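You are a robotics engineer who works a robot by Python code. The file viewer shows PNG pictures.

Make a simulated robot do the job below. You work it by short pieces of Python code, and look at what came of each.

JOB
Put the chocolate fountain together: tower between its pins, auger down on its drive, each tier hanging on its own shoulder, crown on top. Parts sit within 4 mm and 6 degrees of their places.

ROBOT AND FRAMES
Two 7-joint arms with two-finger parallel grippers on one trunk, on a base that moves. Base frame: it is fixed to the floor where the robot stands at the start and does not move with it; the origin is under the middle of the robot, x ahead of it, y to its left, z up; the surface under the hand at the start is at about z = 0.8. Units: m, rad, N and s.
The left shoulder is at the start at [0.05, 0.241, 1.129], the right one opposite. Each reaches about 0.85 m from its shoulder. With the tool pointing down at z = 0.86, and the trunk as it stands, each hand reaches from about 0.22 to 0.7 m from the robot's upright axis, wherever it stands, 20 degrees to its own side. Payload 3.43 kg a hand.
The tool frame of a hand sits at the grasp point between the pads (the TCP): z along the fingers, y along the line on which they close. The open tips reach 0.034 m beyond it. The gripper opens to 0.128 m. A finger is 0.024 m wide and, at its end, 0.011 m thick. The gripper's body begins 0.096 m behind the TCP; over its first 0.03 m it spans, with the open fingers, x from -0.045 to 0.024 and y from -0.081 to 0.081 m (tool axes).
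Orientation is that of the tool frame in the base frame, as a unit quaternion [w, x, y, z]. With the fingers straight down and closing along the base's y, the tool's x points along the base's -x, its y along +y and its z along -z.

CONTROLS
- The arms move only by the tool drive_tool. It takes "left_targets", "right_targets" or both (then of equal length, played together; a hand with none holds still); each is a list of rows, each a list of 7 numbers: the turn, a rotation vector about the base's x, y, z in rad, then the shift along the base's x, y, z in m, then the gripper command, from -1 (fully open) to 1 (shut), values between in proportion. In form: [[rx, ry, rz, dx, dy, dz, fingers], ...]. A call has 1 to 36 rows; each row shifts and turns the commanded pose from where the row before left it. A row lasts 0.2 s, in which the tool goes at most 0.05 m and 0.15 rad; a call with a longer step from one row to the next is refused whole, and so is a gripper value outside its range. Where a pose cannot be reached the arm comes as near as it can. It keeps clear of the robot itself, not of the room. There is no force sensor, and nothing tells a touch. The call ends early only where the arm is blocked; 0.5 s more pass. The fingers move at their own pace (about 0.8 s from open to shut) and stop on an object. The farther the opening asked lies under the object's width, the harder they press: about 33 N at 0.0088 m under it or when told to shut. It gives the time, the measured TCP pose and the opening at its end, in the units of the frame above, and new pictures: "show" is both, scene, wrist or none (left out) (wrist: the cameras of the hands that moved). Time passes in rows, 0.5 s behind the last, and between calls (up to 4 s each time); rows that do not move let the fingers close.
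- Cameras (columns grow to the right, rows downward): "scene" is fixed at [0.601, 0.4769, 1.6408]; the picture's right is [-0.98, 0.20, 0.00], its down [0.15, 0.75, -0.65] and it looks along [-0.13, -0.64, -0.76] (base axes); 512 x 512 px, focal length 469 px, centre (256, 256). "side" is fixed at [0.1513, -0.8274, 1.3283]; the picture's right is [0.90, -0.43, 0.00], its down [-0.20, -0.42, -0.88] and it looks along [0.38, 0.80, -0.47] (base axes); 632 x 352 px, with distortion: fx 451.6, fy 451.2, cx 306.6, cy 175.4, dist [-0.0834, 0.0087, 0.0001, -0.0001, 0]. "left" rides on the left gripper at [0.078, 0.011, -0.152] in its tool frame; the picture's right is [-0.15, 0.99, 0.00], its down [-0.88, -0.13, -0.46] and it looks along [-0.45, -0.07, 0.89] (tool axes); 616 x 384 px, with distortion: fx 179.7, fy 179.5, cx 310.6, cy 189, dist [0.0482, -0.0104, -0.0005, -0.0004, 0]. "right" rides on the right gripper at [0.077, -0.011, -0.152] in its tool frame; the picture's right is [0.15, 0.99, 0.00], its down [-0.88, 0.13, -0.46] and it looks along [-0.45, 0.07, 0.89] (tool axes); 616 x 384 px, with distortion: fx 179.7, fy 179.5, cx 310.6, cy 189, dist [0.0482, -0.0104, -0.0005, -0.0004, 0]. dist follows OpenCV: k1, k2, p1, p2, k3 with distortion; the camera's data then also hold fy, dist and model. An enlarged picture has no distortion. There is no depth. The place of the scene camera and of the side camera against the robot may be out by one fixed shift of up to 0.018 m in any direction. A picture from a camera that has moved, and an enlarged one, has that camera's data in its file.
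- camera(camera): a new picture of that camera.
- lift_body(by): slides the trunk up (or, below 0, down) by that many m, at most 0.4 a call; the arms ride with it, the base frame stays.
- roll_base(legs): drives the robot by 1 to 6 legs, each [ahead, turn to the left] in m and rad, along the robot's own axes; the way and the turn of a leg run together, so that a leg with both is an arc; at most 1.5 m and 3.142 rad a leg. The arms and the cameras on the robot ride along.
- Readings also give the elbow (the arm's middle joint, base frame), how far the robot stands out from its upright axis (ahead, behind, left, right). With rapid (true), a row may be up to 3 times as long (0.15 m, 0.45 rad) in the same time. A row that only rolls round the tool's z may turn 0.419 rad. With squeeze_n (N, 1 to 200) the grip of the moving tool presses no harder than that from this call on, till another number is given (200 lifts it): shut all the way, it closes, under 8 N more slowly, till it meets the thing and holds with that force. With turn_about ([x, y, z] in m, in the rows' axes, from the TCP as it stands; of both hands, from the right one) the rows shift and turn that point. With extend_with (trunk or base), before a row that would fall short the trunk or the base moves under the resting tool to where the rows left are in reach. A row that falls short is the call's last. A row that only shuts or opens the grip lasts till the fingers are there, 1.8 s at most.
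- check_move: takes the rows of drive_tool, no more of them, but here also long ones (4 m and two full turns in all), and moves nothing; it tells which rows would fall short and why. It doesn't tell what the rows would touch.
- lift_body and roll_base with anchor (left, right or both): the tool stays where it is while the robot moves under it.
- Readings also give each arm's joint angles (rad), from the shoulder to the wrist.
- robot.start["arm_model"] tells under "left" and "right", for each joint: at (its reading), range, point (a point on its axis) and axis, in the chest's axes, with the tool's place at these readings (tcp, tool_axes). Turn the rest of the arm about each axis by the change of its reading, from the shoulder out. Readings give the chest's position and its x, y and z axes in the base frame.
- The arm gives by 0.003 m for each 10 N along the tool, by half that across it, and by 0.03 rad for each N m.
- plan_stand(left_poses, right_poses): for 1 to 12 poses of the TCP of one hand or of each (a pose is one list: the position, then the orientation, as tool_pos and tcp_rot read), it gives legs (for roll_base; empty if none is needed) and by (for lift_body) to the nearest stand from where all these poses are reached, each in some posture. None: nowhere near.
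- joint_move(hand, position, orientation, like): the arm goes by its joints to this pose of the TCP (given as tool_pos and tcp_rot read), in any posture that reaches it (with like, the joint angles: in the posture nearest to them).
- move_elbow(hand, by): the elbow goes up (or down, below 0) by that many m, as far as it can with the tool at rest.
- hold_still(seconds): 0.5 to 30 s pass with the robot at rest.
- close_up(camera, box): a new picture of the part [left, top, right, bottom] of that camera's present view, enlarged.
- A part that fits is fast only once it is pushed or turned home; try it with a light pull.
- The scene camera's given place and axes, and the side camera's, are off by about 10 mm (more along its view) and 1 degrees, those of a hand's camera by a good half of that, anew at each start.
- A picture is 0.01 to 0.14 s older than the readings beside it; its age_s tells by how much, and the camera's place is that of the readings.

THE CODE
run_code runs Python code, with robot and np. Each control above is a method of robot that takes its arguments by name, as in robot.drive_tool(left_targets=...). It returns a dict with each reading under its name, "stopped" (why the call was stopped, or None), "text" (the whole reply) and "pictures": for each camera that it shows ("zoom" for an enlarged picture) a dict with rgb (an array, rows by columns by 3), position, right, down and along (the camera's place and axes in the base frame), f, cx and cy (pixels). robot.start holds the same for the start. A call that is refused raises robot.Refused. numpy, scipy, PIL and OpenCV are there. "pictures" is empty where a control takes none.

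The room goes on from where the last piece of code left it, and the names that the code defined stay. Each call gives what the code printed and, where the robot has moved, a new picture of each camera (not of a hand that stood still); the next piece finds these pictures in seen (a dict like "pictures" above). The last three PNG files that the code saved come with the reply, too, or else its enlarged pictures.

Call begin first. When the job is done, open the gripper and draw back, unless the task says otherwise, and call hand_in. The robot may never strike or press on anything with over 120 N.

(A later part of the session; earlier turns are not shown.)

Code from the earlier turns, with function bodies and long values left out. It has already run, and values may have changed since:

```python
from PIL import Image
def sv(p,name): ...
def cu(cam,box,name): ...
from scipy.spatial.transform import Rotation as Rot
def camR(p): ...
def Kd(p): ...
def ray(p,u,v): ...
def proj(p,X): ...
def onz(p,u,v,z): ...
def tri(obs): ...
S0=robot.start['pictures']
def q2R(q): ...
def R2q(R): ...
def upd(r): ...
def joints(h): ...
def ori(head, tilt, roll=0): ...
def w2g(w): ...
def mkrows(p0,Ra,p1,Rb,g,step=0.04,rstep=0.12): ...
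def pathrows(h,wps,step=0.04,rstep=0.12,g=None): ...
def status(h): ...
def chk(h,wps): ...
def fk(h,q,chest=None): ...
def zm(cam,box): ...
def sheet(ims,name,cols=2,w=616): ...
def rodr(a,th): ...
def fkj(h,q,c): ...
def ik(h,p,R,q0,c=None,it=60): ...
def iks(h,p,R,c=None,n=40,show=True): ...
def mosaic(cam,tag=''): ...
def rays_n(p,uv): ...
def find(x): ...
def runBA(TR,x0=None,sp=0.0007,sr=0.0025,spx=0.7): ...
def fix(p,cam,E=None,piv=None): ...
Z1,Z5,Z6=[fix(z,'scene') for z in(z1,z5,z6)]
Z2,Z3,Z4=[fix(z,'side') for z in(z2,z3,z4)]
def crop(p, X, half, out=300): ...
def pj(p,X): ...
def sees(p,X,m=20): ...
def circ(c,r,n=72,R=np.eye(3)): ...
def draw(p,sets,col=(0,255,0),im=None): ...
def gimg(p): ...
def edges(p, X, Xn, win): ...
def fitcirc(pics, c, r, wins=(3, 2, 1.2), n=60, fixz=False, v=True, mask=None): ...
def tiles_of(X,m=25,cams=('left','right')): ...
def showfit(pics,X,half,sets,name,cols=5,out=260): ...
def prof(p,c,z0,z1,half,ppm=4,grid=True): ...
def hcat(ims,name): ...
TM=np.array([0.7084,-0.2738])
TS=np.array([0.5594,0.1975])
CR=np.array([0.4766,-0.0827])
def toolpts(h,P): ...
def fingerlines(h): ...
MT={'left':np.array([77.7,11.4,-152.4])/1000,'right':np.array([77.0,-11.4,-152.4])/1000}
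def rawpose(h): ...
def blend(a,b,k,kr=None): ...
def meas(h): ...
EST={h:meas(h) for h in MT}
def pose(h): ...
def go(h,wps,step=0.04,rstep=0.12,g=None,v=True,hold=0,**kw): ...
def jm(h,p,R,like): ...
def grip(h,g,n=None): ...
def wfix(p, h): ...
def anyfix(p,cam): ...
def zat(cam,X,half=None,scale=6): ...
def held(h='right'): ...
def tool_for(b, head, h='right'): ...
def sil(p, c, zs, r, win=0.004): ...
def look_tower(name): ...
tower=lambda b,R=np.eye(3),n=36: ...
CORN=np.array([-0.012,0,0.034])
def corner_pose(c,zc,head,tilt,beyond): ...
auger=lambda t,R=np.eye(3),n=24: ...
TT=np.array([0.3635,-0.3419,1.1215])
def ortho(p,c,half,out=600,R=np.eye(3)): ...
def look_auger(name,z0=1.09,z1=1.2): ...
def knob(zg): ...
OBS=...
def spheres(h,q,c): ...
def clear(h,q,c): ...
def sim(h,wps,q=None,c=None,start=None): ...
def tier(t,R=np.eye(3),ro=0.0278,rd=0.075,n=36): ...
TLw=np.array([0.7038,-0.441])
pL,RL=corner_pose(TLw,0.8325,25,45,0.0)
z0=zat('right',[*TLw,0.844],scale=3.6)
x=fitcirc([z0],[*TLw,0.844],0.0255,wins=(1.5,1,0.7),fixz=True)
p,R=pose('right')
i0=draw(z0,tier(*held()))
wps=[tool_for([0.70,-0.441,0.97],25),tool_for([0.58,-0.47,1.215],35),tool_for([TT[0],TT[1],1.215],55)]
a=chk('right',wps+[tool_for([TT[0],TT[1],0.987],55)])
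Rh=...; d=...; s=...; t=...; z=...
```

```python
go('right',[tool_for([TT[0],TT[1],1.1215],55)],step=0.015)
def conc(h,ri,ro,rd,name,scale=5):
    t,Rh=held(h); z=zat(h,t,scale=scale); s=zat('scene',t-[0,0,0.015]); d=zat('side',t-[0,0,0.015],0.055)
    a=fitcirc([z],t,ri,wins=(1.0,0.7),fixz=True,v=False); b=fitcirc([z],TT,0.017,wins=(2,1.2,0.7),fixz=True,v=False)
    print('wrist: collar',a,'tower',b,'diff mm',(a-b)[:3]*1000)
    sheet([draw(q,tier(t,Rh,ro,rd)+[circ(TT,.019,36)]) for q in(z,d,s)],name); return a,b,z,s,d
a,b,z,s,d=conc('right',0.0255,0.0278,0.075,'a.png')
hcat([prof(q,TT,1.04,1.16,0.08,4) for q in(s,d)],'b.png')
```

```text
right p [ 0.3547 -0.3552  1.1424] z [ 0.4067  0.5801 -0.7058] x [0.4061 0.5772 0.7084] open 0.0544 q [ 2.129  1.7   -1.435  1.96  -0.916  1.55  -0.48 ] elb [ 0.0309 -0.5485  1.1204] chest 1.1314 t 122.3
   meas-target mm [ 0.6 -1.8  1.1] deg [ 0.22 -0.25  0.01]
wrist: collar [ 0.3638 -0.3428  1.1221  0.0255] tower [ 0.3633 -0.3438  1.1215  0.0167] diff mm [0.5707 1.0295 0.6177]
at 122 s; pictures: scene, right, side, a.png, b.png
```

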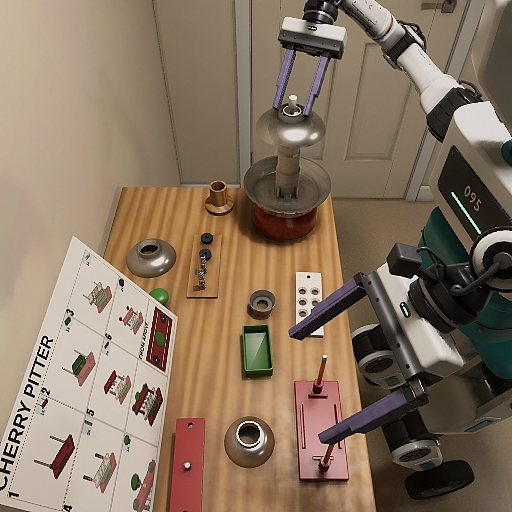

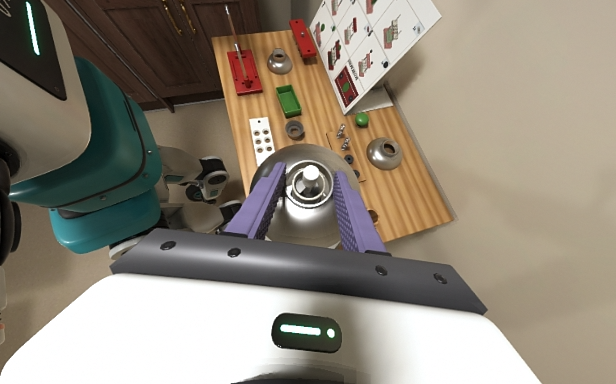

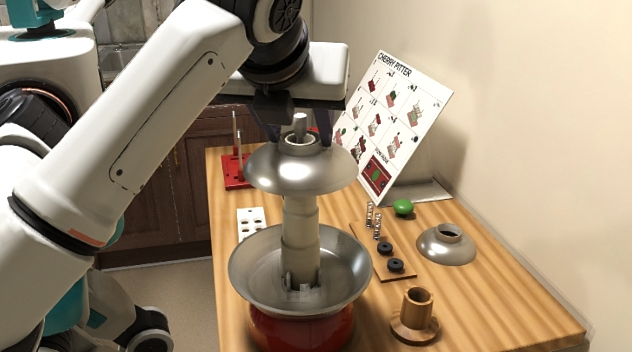

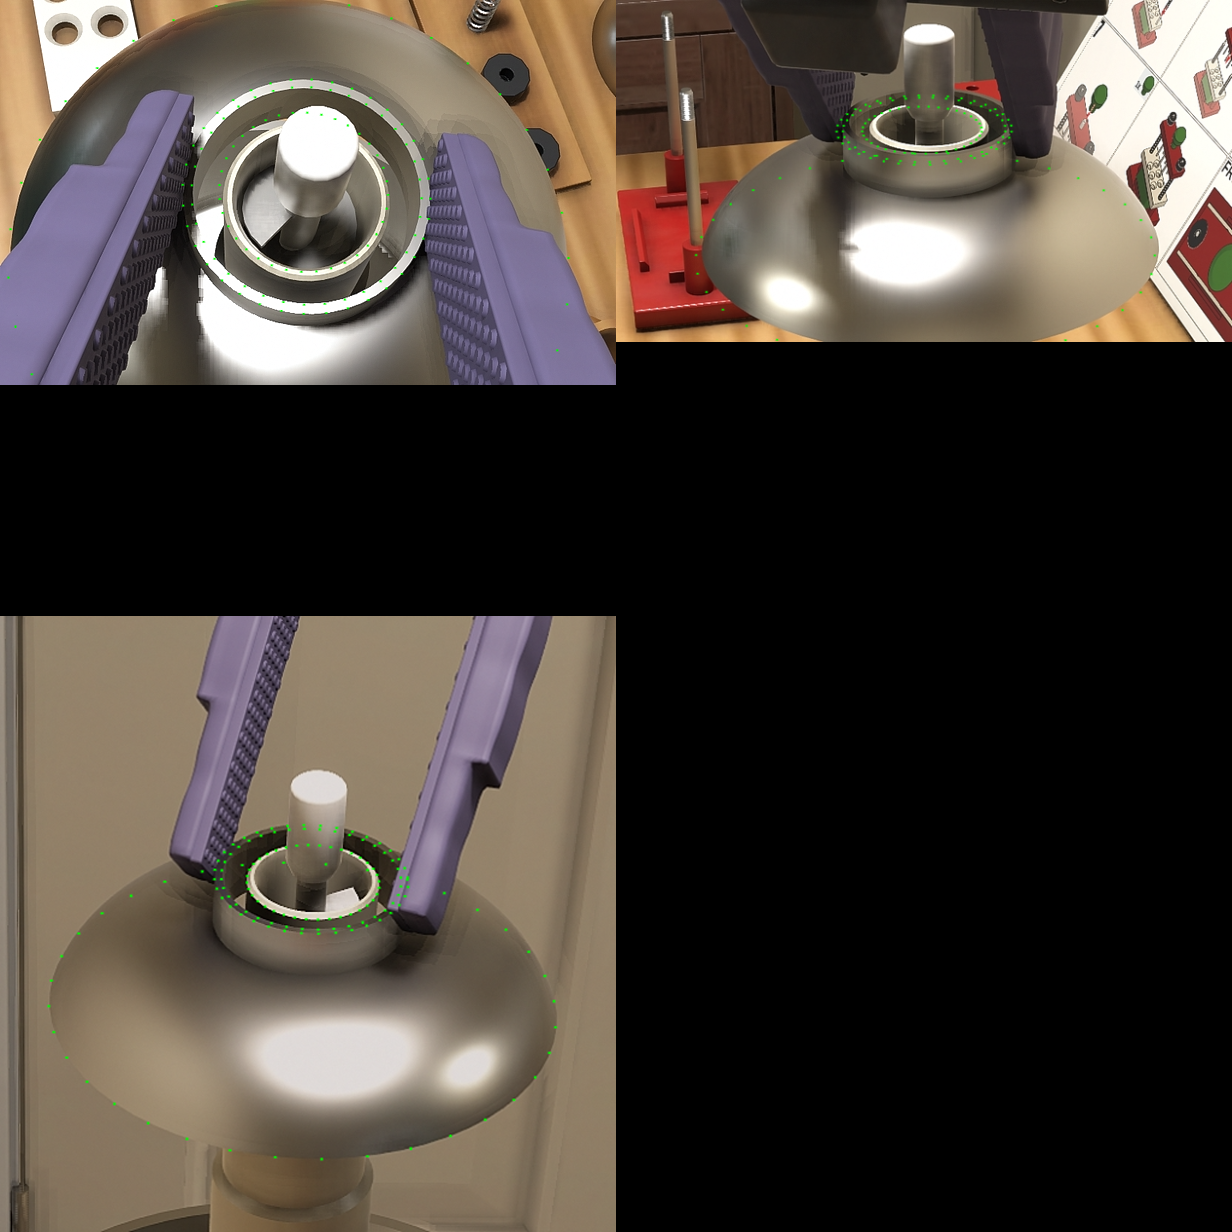

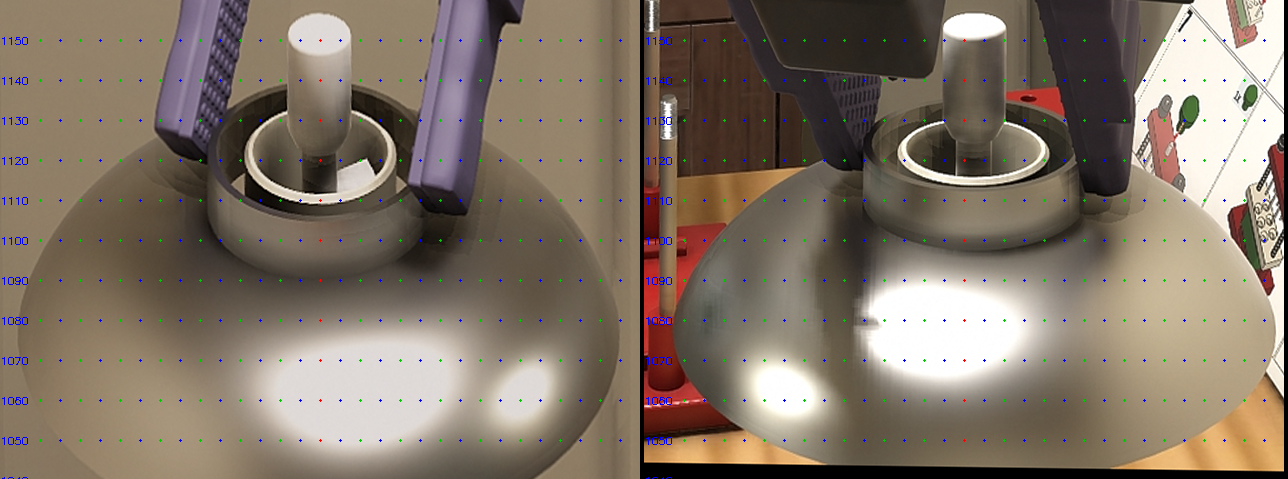

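```python
p,R=pose('right'); c_=np.array([-0.0005,-0.0008,0])
go('right',[(p+c_,None),(p+c_+[0,0,-0.076],None)],step=0.012)
def conc2(h,ri,ro,rd,name,scale=3.2,z0=0.92,z1=1.16):
    t,Rh=held(h); m=np.array([TT[0],TT[1],(t[2]+TT[2])/2])
    z=zat(h,m+[0,0,0.015],scale=scale); s=zat('scene',m-[0,0,0.03],0.11); d=zat('side',m-[0,0,0.03],0.12)
    b=fitcirc([z],TT,0.0167,wins=(2.5,1.2,0.7),fixz=True,v=False)
    print('collar (model)',t,'tower top (wrist)',b,'diff mm',(t-b[:3])[:2]*1000,'tilt deg',np.degrees(Rh[:2,2]))
    hcat([draw(z,tier(t,Rh,ro,rd)+[circ(b[:3],.019,36)])]+[prof(q,TT,z0,z1,0.08,2.5) for q in(s,d)],name)
    for q in(s,d): print(q['cam'],'tower top',sil(q,TT,np.linspace(1.095,1.11,8),.019)[:2],'collar',sil(q,TT,t[2]-np.linspace(0.004,0.012,6),ro)[:2],'dome',sil(q,TT,t[2]-np.linspace(0.042,0.046,4),rd)[:2])
    return t,b
t,b=conc2('right',0.0255,0.0278,0.075,'a.png')
```

```text
right p [ 0.3544 -0.3559  1.0667] z [ 0.4078  0.5792 -0.7059] x [0.406  0.5774 0.7083] open 0.0544 q [ 2.014  1.833 -1.546  2.073 -0.969  1.386 -0.621] elb [-0.0045 -0.5462  1.0964] chest 1.1264 t 124.3
   meas-target mm [0.5 0.2 0.5] deg [-0.09 -0.1  -0.09]
collar (model) [ 0.3636 -0.3435  1.0463] tower top (wrist) [ 0.3625 -0.3439  1.1215  0.0167] diff mm [1.0811 0.383 ] tilt deg [-0.1849 -0.0693]
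scene tower top (np.float64(-0.0), np.float64(19.0)) collar (np.float64(-2.15), np.float64(26.65)) dome (np.float64(-2.25), np.float64(76.35))
side tower top (np.float64(-2.65), np.float64(20.05)) collar (np.float64(2.2), np.float64(27.4)) dome (np.float64(2.5), np.float64(75.3))
at 124 s; pictures: scene, right, side, a.png
```

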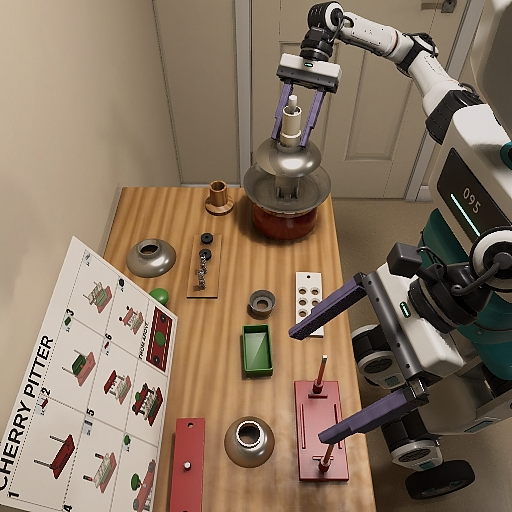

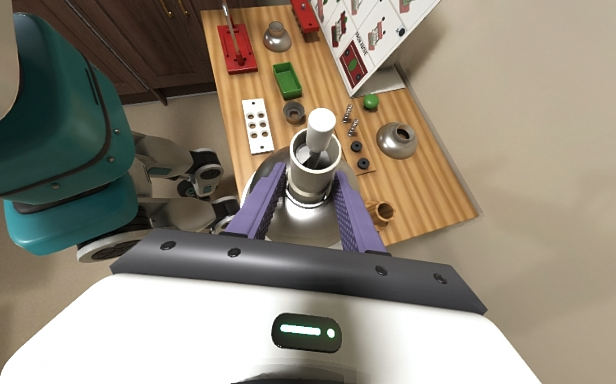

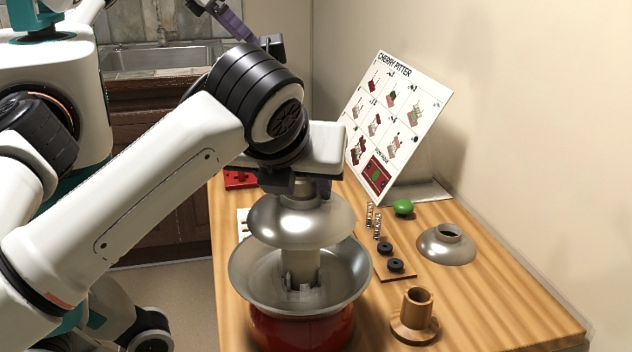

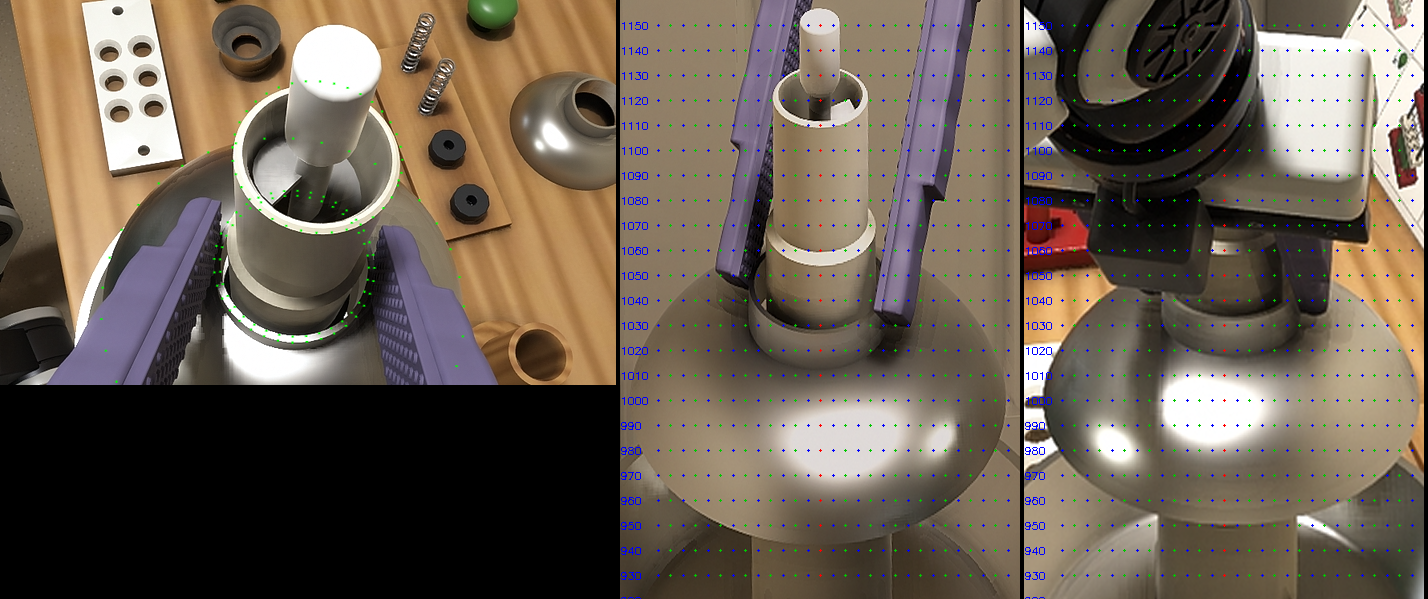

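```python
p,R=pose('right'); c_=np.array([-0.0010,-0.0001,0])
go('right',[(p+c_,None),(p+c_+[0,0,-0.016],None)],step=0.004)
t,b=conc2('right',0.0255,0.0278,0.075,'a.png',scale=2.8)
```

```text
right p [ 0.3536 -0.3558  1.0508] z [ 0.4076  0.5788 -0.7063] x [0.4064 0.5776 0.708 ] open 0.0544 q [ 1.991  1.857 -1.574  2.094 -0.981  1.349 -0.651] elb [-0.0109 -0.5431  1.0968] chest 1.1263 t 125.7
   meas-target mm [0.5 0.5 0.5] deg [-0.04  0.05 -0.02]
collar (model) [ 0.3628 -0.3435  1.0305] tower top (wrist) [ 0.3627 -0.3438  1.1215  0.0173] diff mm [0.0317 0.2608] tilt deg [-0.1576 -0.0508]
scene tower top (np.float64(-0.0), np.float64(19.0)) collar (np.float64(-1.05), np.float64(26.65)) dome (np.float64(-1.7), np.float64(76.8))
side tower top (np.float64(-1.55), np.float64(16.85)) collar (np.float64(-0.15), np.float64(26.15)) dome (np.float64(-0.4), np.float64(77.6))
at 126 s; pictures: scene, right, side, a.png
```

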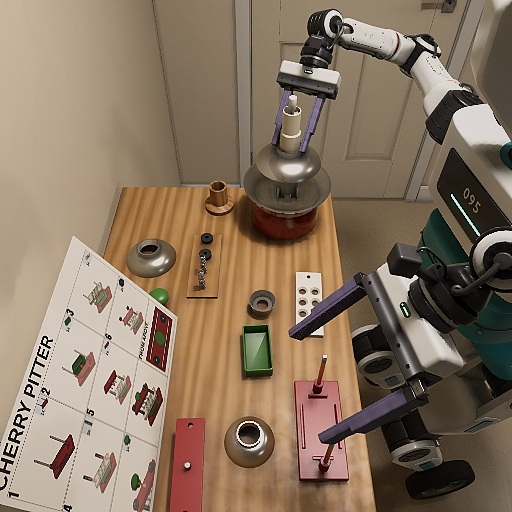

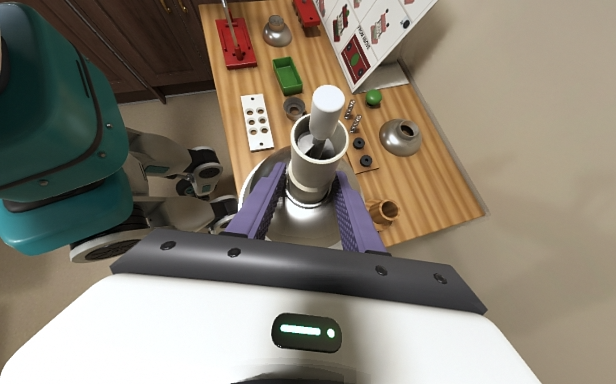

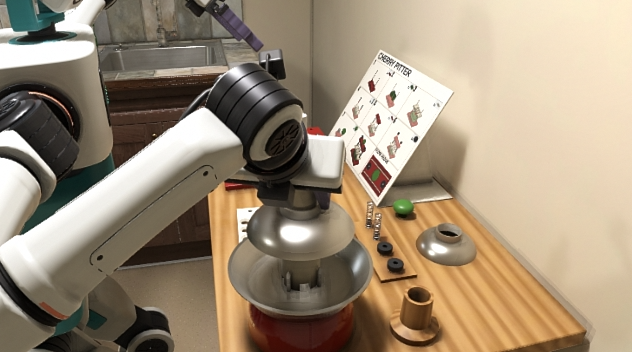

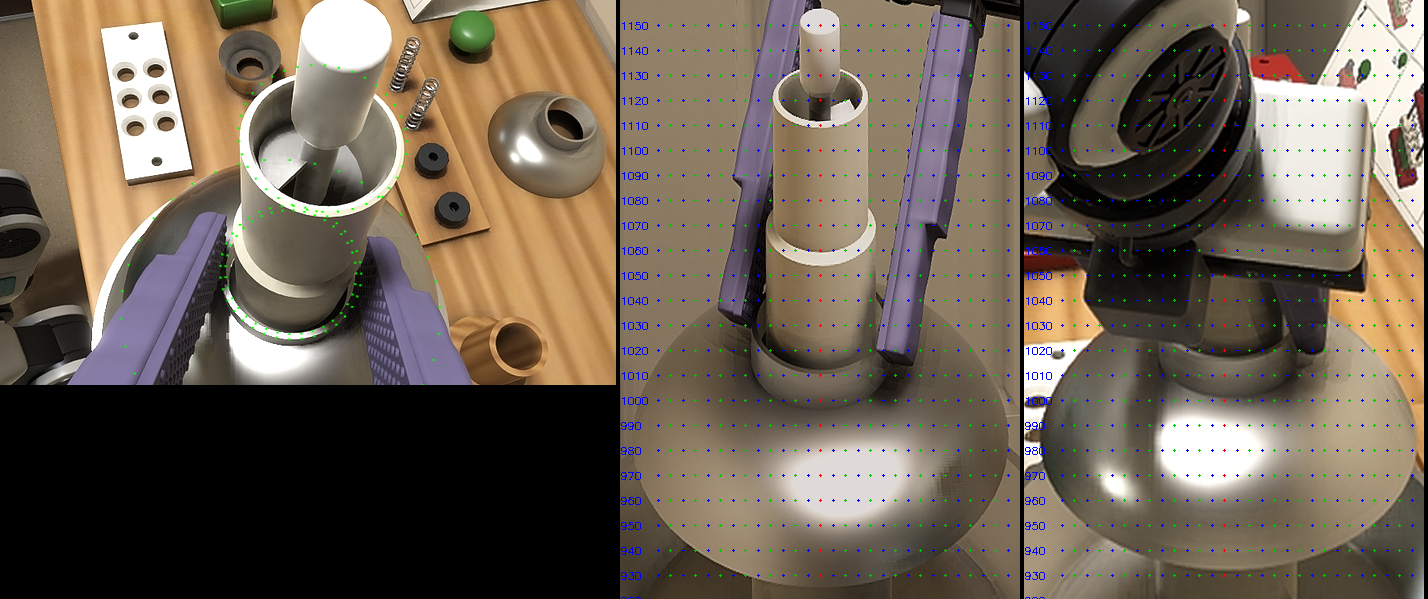

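```python
p,R=pose('right')
go('right',[(p+[0,0,-0.022],None)],step=0.005)
t,Rh=held(); z=zat('right',t,scale=5); i0=draw(z,tier(t,Rh)); print(t)
p,R=pose('right')
go('right',[(p+[0,0,-0.019],None)],step=0.005)
t,Rh=held(); z=zat('right',t,scale=5); i1=draw(z,tier(t,Rh)); print(t)
s=zat('scene',[TT[0],TT[1],1.03],0.13); d=zat('side',[TT[0],TT[1],0.98],0.08)
sheet([i0,i1],'a.png'); hcat([prof(q,TT,0.88,1.16,0.08,3) for q in(s,d)],'b.png')
```

```text
right p [ 0.3542 -0.3556  1.0286] z [ 0.4087  0.5781 -0.7062] x [0.4059 0.5779 0.708 ] open 0.0544 q [ 1.955  1.883 -1.62   2.115 -1.004  1.288 -0.698] elb [-0.0204 -0.5424  1.0958] chest 1.1264 t 127.1
   meas-target mm [ 2.1  0.7 -0.6] deg [-0.09 -0.13 -0.06]
[ 0.3634 -0.3433  1.0083]
right p [ 0.3542 -0.3554  1.0095] z [ 0.4081  0.5783 -0.7064] x [0.406  0.5781 0.7078] open 0.0544 q [ 1.927  1.902 -1.658  2.129 -1.018  1.243 -0.737] elb [-0.0278 -0.5387  1.0939] chest 1.1263 t 128.3
   meas-target mm [-0.3  0.8 -0.3] deg [0.   0.05 0.05]
[ 0.3634 -0.3431  0.9892]
at 128 s; pictures: scene, right, side, a.png, b.png
```

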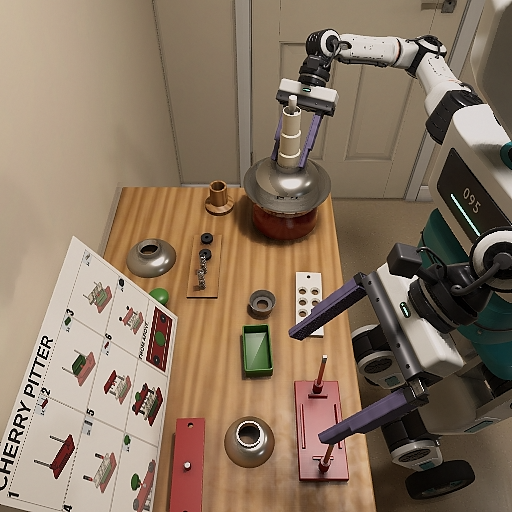

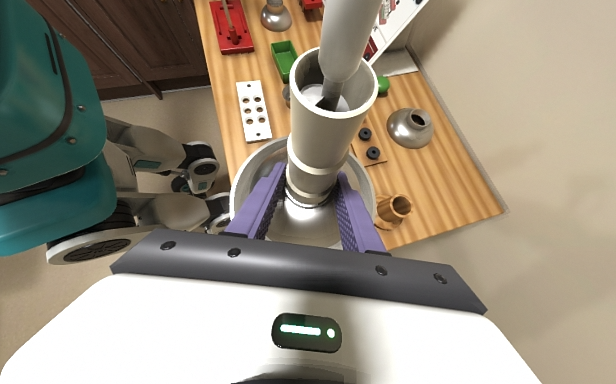

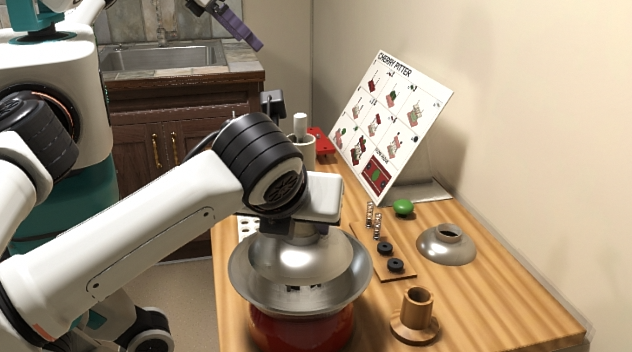

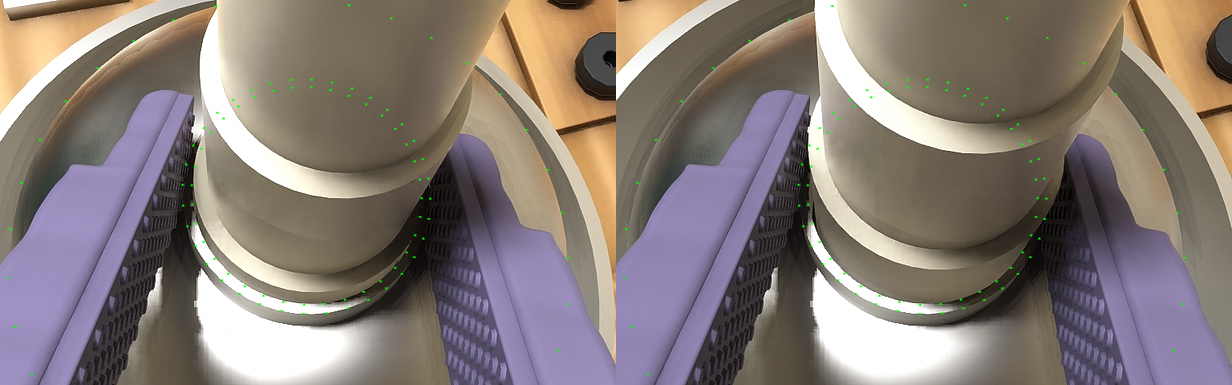

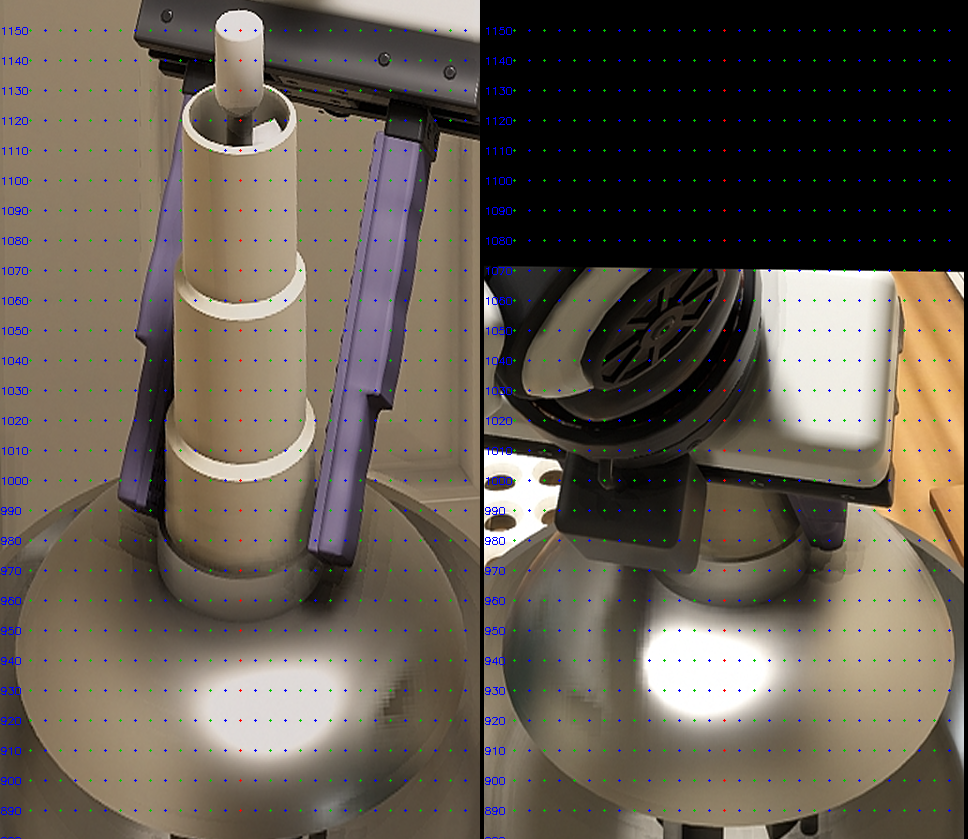

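```python
p,R=pose('right')
go('right',[(p+[0,0,-0.0015],None)],step=0.002)
s0=zat('scene',[TT[0],TT[1],0.97])
grip('right',w2g(0.063)); grip('right',w2g(0.085))
p,R=pose('right'); hd=np.array([R[0,2],R[1,2],0]); hd/=np.linalg.norm(hd)
go('right',[(p-hd*0.02+[0,0,0.02],None),(p-hd*0.08+[0,0,0.07],None)],step=0.02)
s=zat('scene',[TT[0],TT[1],0.97]); z=zat('right',[TT[0],TT[1],0.98],scale=3.5)
hcat([prof(q,TT,0.87,1.04,0.08,4) for q in(s0,s)],'a.png')
Image.fromarray(draw(z,tier([TT[0],TT[1],0.9875]))).save('b.png')
```

```text
right p [ 0.3541 -0.3555  1.0082] z [ 0.4078  0.58   -0.7052] x [0.4052 0.5771 0.709 ] open 0.0544 q [ 1.923  1.906 -1.662  2.128 -1.018  1.239 -0.745] elb [-0.0257 -0.5389  1.0969] chest 1.1264 t 128.8
   meas-target mm [-0.2 -0.7  0.6] deg [ 0.22 -0.04  0.11]
right opening 0.0627 t 129.8
right opening 0.0848 t 130.8
right p [ 0.308  -0.4221  1.078 ] z [ 0.4086  0.5809 -0.704 ] x [0.4048 0.576  0.7102] open 0.0848 q [ 2.023  1.965 -1.457  1.946 -0.908  1.606 -0.78 ] elb [-0.0394 -0.5364  1.0838] chest 1.1285 t 132.4
   meas-target mm [-0.2 -1.9 -0.3] deg [ 0.15 -0.08 -0.03]
at 132 s; pictures: scene, right, side, a.png, b.png
```

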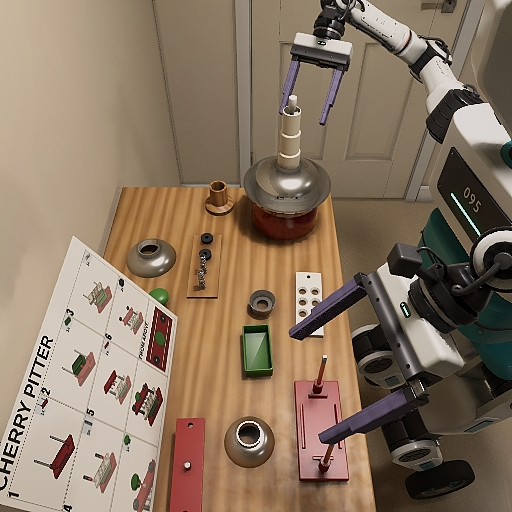

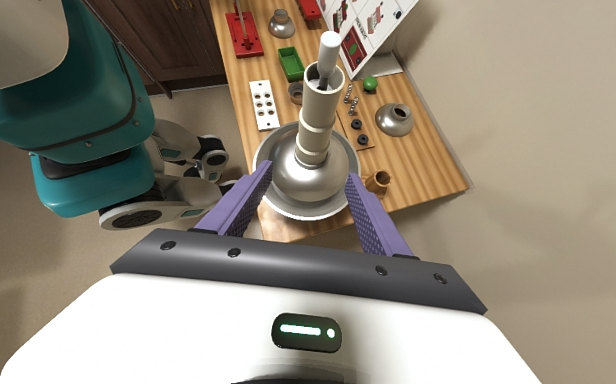

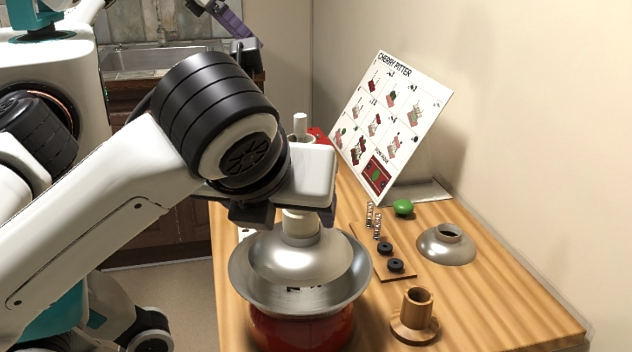

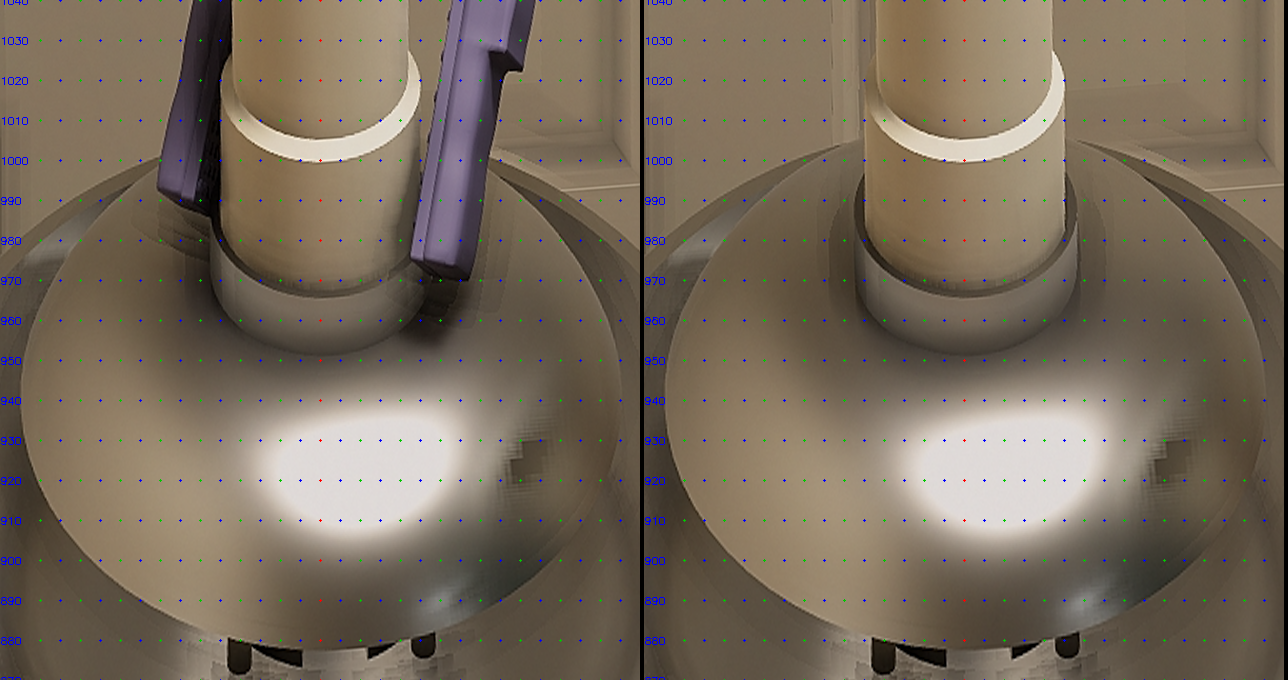

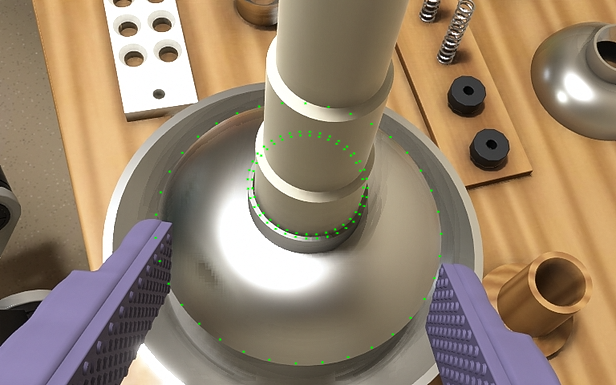

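```python
p,R=pose('right')
go('right',[(p-hd*0.03+[0,0,0.08],None),([0.36,-0.52,1.24],ori(30,45,180))],step=0.03)
L0=fix(S0['left'],'left')
for uv in[(262,71),(286,68),(324,61),(352,55)]: print('wheel',onz(L0,*uv,0.1))
for uv in[(126,88),(300,98),(471,107)]: print('edge',onz(L0,*uv,0.802))
YAW=[0.0]
_fkj0=fkj
def fkj(h,q,c):
    p,R,pts,J=_fkj0(h,q,np.zeros(3)); Y=Rot.from_euler('z',YAW[0]).as_matrix()
    return Y@p+c,Y@R,pts@Y.T+c,np.r_[Y@J[:3],Y@J[3:]]
OBS['tierL']=(TT[:2],0.94,0.975,0.075)
for yaw in(-12,-18,-24):
    YAW[0]=np.radians(yaw)
    for cz in(1.13,1.07):
        pM,RM=corner_pose(TM,0.8325,-40,45,0)
        print('yaw',yaw,'chest',cz)
        q0,_=ik('left',np.array([0.55,0.05,1.15]),ori(-25,45,180),joints('left'),c=[0,0,cz])
        sim('left',[(pM+[0,0,0.1],RM),(pM,RM),(pM+[0,0,0.15],RM),corner_pose(TT,1.205,-60,45,0),corner_pose(TT,1.026,-60,45,0)],q=q0,c=[0,0,cz])
YAW[0]=0
z=zm('side',[0,176,316,352]); sv(z,'a.png')
z=zm('right',[0,0,400,250]); sv(z,'b.png')
```

```text
right p [ 0.3597 -0.5195  1.2409] z [ 0.609   0.3588 -0.7074] x [0.6135 0.3522 0.7068] open 0.0848 q [ 2.066  1.522 -1.002  1.41  -1.244  1.943 -0.374] elb [ 0.0727 -0.5511  1.1516] chest 1.1261 t 134.5
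   meas-target mm [-0.6  0.8  1.4] deg [0.45 0.3  0.3 ]
wheel [ 0.1351 -0.246   0.1   ]
wheel [ 0.1407 -0.1106  0.1   ]
wheel [0.141  0.1016 0.1   ]
wheel [0.1388 0.2536 0.1   ]
edge [ 0.2159 -0.4321  0.802 ]
edge [ 0.2928 -0.0236  0.802 ]
edge [0.3825 0.399  0.802 ]
yaw -12 chest 1.13
  to [ 0.696 -0.264  0.965] q [ 1.6  -0.27 -1.7   0.41  1.52 -0.78 -2.87] elb [0.36 0.06 1.14] clear 0.123 upper rod1
  unreachable at [ 0.6965 -0.2638  0.865 ]
yaw -12 chest 1.07
  to [ 0.696 -0.264  0.965] q [ 1.7  -0.31 -1.65  0.32  1.59 -0.87 -2.95] elb [0.36 0.05 1.11] clear 0.096 upper rod1
  to [ 0.696 -0.264  0.865] q [ 1.54 -0.29 -1.74  0.38  1.51 -0.71 -2.87] elb [0.36 0.06 1.06] clear 0.038 lump spring1
  unreachable at [ 0.6965 -0.2638  0.985 ]
yaw -18 chest 1.13
  to [ 0.696 -0.264  0.965] q [ 1.66 -0.01 -1.78  0.77  1.4  -0.78 -2.59] elb [0.41 0.1  1.15] clear 0.130 upper rod1
  to [ 0.696 -0.264  0.865] q [ 1.49 -0.05 -1.85  0.68  1.32 -0.62 -2.55] elb [0.4  0.09 1.1 ] clear 0.038 lump spring1
  to [ 0.696 -0.264  1.015] q [ 1.73 -0.01 -1.74  0.75  1.46 -0.85 -2.65] elb [0.41 0.1  1.18] clear 0.068 lump spring1
  to [ 0.356 -0.328  1.238] q [ 2.26 -0.07 -1.43  1.32  1.67 -1.23 -2.32] elb [0.33 0.1  1.33] clear 0.075 body knob
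  to [ 0.356 -0.328  1.059] q [ 2.07 -0.05 -1.7   1.69  1.31 -0.98 -1.92] elb [0.37 0.1  1.27] clear 0.049 body tower
yaw -18 chest 1.07
  to [ 0.696 -0.264  0.965] q [ 1.75 -0.02 -1.74  0.74  1.48 -0.87 -2.66] elb [0.4  0.1  1.12] clear 0.095 upper rod1
  to [ 0.696 -0.264  0.865] q [ 1.6  -0.02 -1.83  0.76  1.37 -0.71 -2.56] elb [0.41 0.09 1.07] clear 0.038 lump spring1
  to [ 0.696 -0.264  1.015] q [ 1.81 -0.05 -1.69  0.65  1.54 -0.95 -2.75] elb [0.4  0.09 1.14] clear 0.067 upper rod1
  to [ 0.356 -0.328  1.238] q [ 2.35 -0.13 -1.38  1.1   1.77 -1.32 -2.46] elb [0.31 0.09 1.29] clear 0.075 body knob
  to [ 0.356 -0.328  1.059] q [ 2.16 -0.04 -1.63  1.6   1.48 -1.03 -2.05] elb [0.36 0.1  1.24] clear 0.049 body tower
yaw -24 chest 1.13
  to [ 0.696 -0.264  0.965] q [ 1.7   0.2  -1.83  1.    1.31 -0.79 -2.42] elb [0.44 0.11 1.16] clear 0.137 lump spring1
  to [ 0.696 -0.264  0.865] q [ 1.54  0.16 -1.91  0.93  1.18 -0.63 -2.32] elb [0.44 0.1  1.11] clear 0.038 lump spring1
  to [ 0.696 -0.264  1.015] q [ 1.77  0.19 -1.79  0.98  1.39 -0.86 -2.48] elb [0.44 0.11 1.19] clear 0.063 lump spring1
  to [ 0.356 -0.328  1.238] q [ 2.28  0.03 -1.47  1.42  1.66 -1.25 -2.24] elb [0.35 0.1  1.33] clear 0.075 body knob
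  to [ 0.356 -0.328  1.059] q [ 2.08  0.06 -1.73  1.78  1.28 -1.02 -1.84] elb [0.39 0.09 1.28] clear 0.049 body tower
yaw -24 chest 1.07
  to [ 0.696 -0.264  0.965] q [ 1.79  0.19 -1.78  0.97  1.4  -0.88 -2.5 ] elb [0.44 0.11 1.13] clear 0.098 upper rod1
  to [ 0.696 -0.264  0.865] q [ 1.64  0.19 -1.87  0.99  1.26 -0.72 -2.37] elb [0.44 0.11 1.09] clear 0.038 lump spring1
  to [ 0.696 -0.264  1.015] q [ 1.85  0.17 -1.74  0.91  1.48 -0.95 -2.58] elb [0.43 0.11 1.15] clear 0.068 lump spring1
  to [ 0.356 -0.328  1.238] q [ 2.35 -0.02 -1.42  1.21  1.76 -1.34 -2.38] elb [0.33 0.09 1.29] clear 0.075 body knob
  to [ 0.356 -0.328  1.059] q [ 2.17  0.07 -1.65  1.7   1.45 -1.07 -1.97] elb [0.38 0.1  1.24] clear 0.049 body tower
at 134 s; pictures: scene, right, side, a.png, b.png
```

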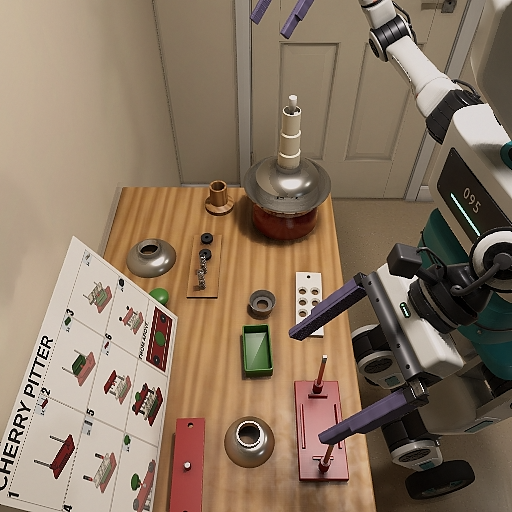

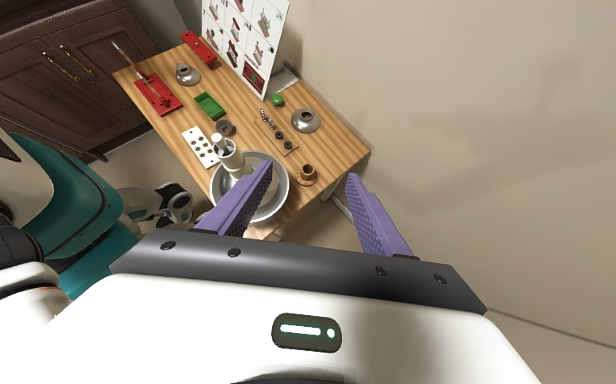

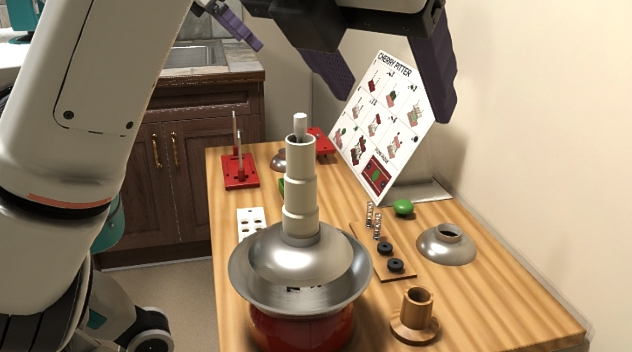

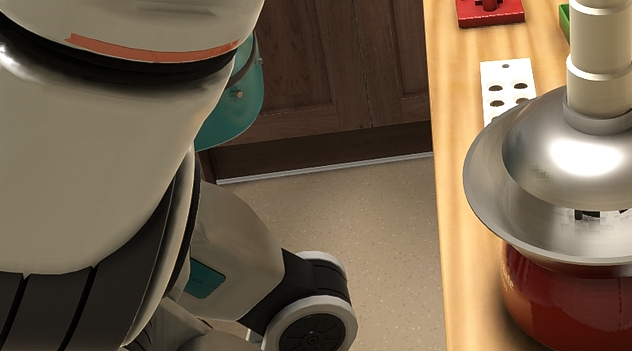

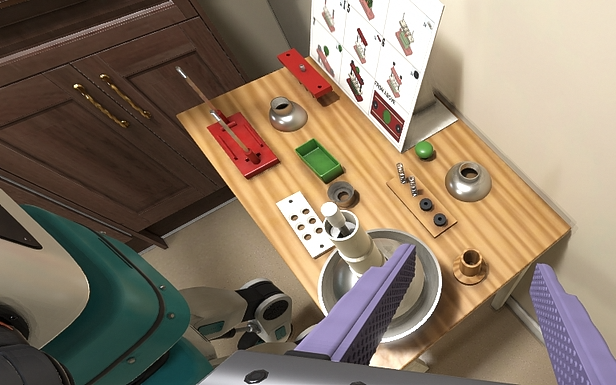

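```python
SC=fix(S0['scene'],'scene'); SD=fix(S0['side'],'side')
pb=tri([(SC,177,316),(SD,377,206)]); pt=tri([(SC,74,236),(SD,453,92)]); print(pb,pt)
s1=tri([(Z1,196,333),(Z2,435,85)]); s2=tri([(Z5,160,85),(Z2,420,63)]); print(s1,s2)
print('rods',tri([(SC,324,357),(SD,237,129)]),tri([(SC,333,439),(SD,234,112)]))
OBS['spring1']=(s1[0][:2],0.8,s1[0][2],0.008); OBS['spring2']=(s2[0][:2],0.8,s2[0][2],0.008)
ey=np.array([0.2,0.98,0])
for i,s_ in enumerate(np.linspace(0,1,12)):
    for j,w_ in enumerate((0,0.04,0.08,0.16,0.24,0.32)):
        X=pb[0]+(pt[0]-pb[0])*s_+ey*w_; OBS['sign%d_%d'%(i,j)]=(X[:2],0.8,X[2],0.004)
YAW[0]=np.radians(-21)
for hd_ in(-40,-30):
    pM,RM=corner_pose(TM,0.8325,hd_,45,0)
    q0,_=ik('left',np.array([0.53,0.07,1.15]),ori(-20,45,180),joints('left'),c=[0,0,1.13])
    sim('left',[(np.array([0.58,-0.16,1.12]),RM),(pM+[-0.03,0,0.15],RM),(pM+[0,0,0.06],RM),(pM,RM)],q=q0,c=[0,0,1.13])
YAW[0]=0
```

```text
(array([ 0.6626, -0.0928,  0.8089]), array([0.0007, 0.0007])) (array([ 0.8092, -0.1218,  1.0648]), array([0.0001, 0.0001]))
(array([ 0.5905, -0.2014,  0.8679]), array([0.0001, 0.0001])) (array([ 0.5989, -0.158 ,  0.8681]), array([0.0002, 0.0002]))
rods (array([0.4159, 0.1352, 0.9536]), array([0.0018, 0.0018])) (array([0.4438, 0.2673, 0.9483]), array([0.001, 0.001]))
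  to [ 0.58 -0.16  1.12] q [ 2.08  0.51 -1.74  1.66  1.41 -1.09 -2.21] elb [0.41 0.24 1.26] clear 0.184 body tower
  to [ 0.666 -0.264  1.015] q [ 1.79  0.14 -1.8   1.05  1.36 -0.87 -2.39] elb [0.42 0.12 1.19] clear 0.139 body sign9_0
  to [ 0.696 -0.264  0.925] q [ 1.62  0.09 -1.85  0.88  1.31 -0.72 -2.46] elb [0.43 0.1  1.14] clear 0.076 body sign7_0
  to [ 0.696 -0.264  0.865] q [ 1.52  0.06 -1.89  0.82  1.25 -0.62 -2.42] elb [0.42 0.09 1.11] clear 0.036 lump spring1
  to [ 0.58 -0.16  1.12] q [ 2.1   0.43 -1.76  1.65  1.35 -1.2  -1.99] elb [0.41 0.22 1.27] clear 0.170 body tower
  to [ 0.665 -0.266  1.015] q [ 1.81  0.06 -1.83  1.02  1.28 -0.97 -2.16] elb [0.42 0.1  1.2 ] clear 0.141 body tower
  to [ 0.695 -0.266  0.925] q [ 1.64  0.01 -1.89  0.85  1.21 -0.81 -2.19] elb [0.42 0.08 1.14] clear 0.094 lump spring1
  to [ 0.695 -0.266  0.865] q [ 1.53 -0.02 -1.94  0.78  1.14 -0.72 -2.14] elb [0.41 0.07 1.11] clear 0.035 lump spring1
at 134 s; pictures: none, as the robot has not moved
```

```python
r=upd(robot.roll_base(legs=[[0.0,-0.384]])); print(r['text'])
ax=np.array(r['chest axes']); YAW[0]=float(np.arctan2(ax[0][1],ax[0][0])); print(np.degrees(YAW[0]))
for h in MT: EST[h]=meas(h); status(h); print(fkj(h,joints(h),np.array(r['chest position']))[0])
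zs=[zat('left',X_,scale=5) for X_ in([*TM,0.844],[*CR,0.83],[*TS,0.844],[TT[0],TT[1],1.12])]
sheet([draw(q,tier([*TM,0.844],ro=.0248,rd=.06)+tier([*TS,0.844],ro=.0218,rd=.046)+[circ([*CR,0.833],.029,36),circ(TT,.019,36)]) for q in zs],'a.png')
```

```text
time_s: 136.1
left_tool_pos: [0.528, 0.055, 1.1461]
left_tcp_rot: [0.069, 0.915, -0.18, 0.355]
left_opening: 0.1281
left_joint angles: [2.346, 1.07, -1.724, 2.152, 1.518, -1.457, -2.061]
left_elbow: [0.3461, 0.4037, 1.2416]
right_tool_pos: [0.1404, -0.6156, 1.2408]
right_tcp_rot: [-0.026, 0.921, 0.066, 0.383]
right_opening: 0.0848
right_joint angles: [2.065, 1.529, -1.0, 1.426, -1.246, 1.936, -0.374]
right_elbow: [-0.1412, -0.5374, 1.1501]
trunk travel left (down, up): [-0.297, 0.104]
robot x, y, heading: [0.0026, 0.0005, -0.384]
stands out: [0.501, 0.28, 0.567, 0.647]
chest position: [-0.0001, 0.0001, 1.1261]
chest axes: [[0.9264, -0.3765, -0.0001], [0.3765, 0.9264, -0.0004], [0.0002, 0.0004, 1.0]]
-22.117410860070542
left p [0.5285 0.0554 1.1463] z [ 0.6241 -0.2563 -0.7381] x [ 0.6831 -0.2796  0.6747] open 0.1281 q [ 2.346  1.07  -1.724  2.152  1.518 -1.457 -2.061] elb [0.3461 0.4037 1.2416] chest 1.1261 t 136.1
[0.5284 0.0542 1.1465]
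right p [ 0.1382 -0.6155  1.2413] z [ 0.7002  0.0986 -0.7071] x [0.6996 0.1021 0.7072] open 0.0848 q [ 2.065  1.529 -1.     1.426 -1.246  1.936 -0.374] elb [-0.1412 -0.5374  1.1501] chest 1.1261 t 136.1
[ 0.1378 -0.6162  1.2412]
at 136 s; pictures: scene, right, left, side, a.png
```

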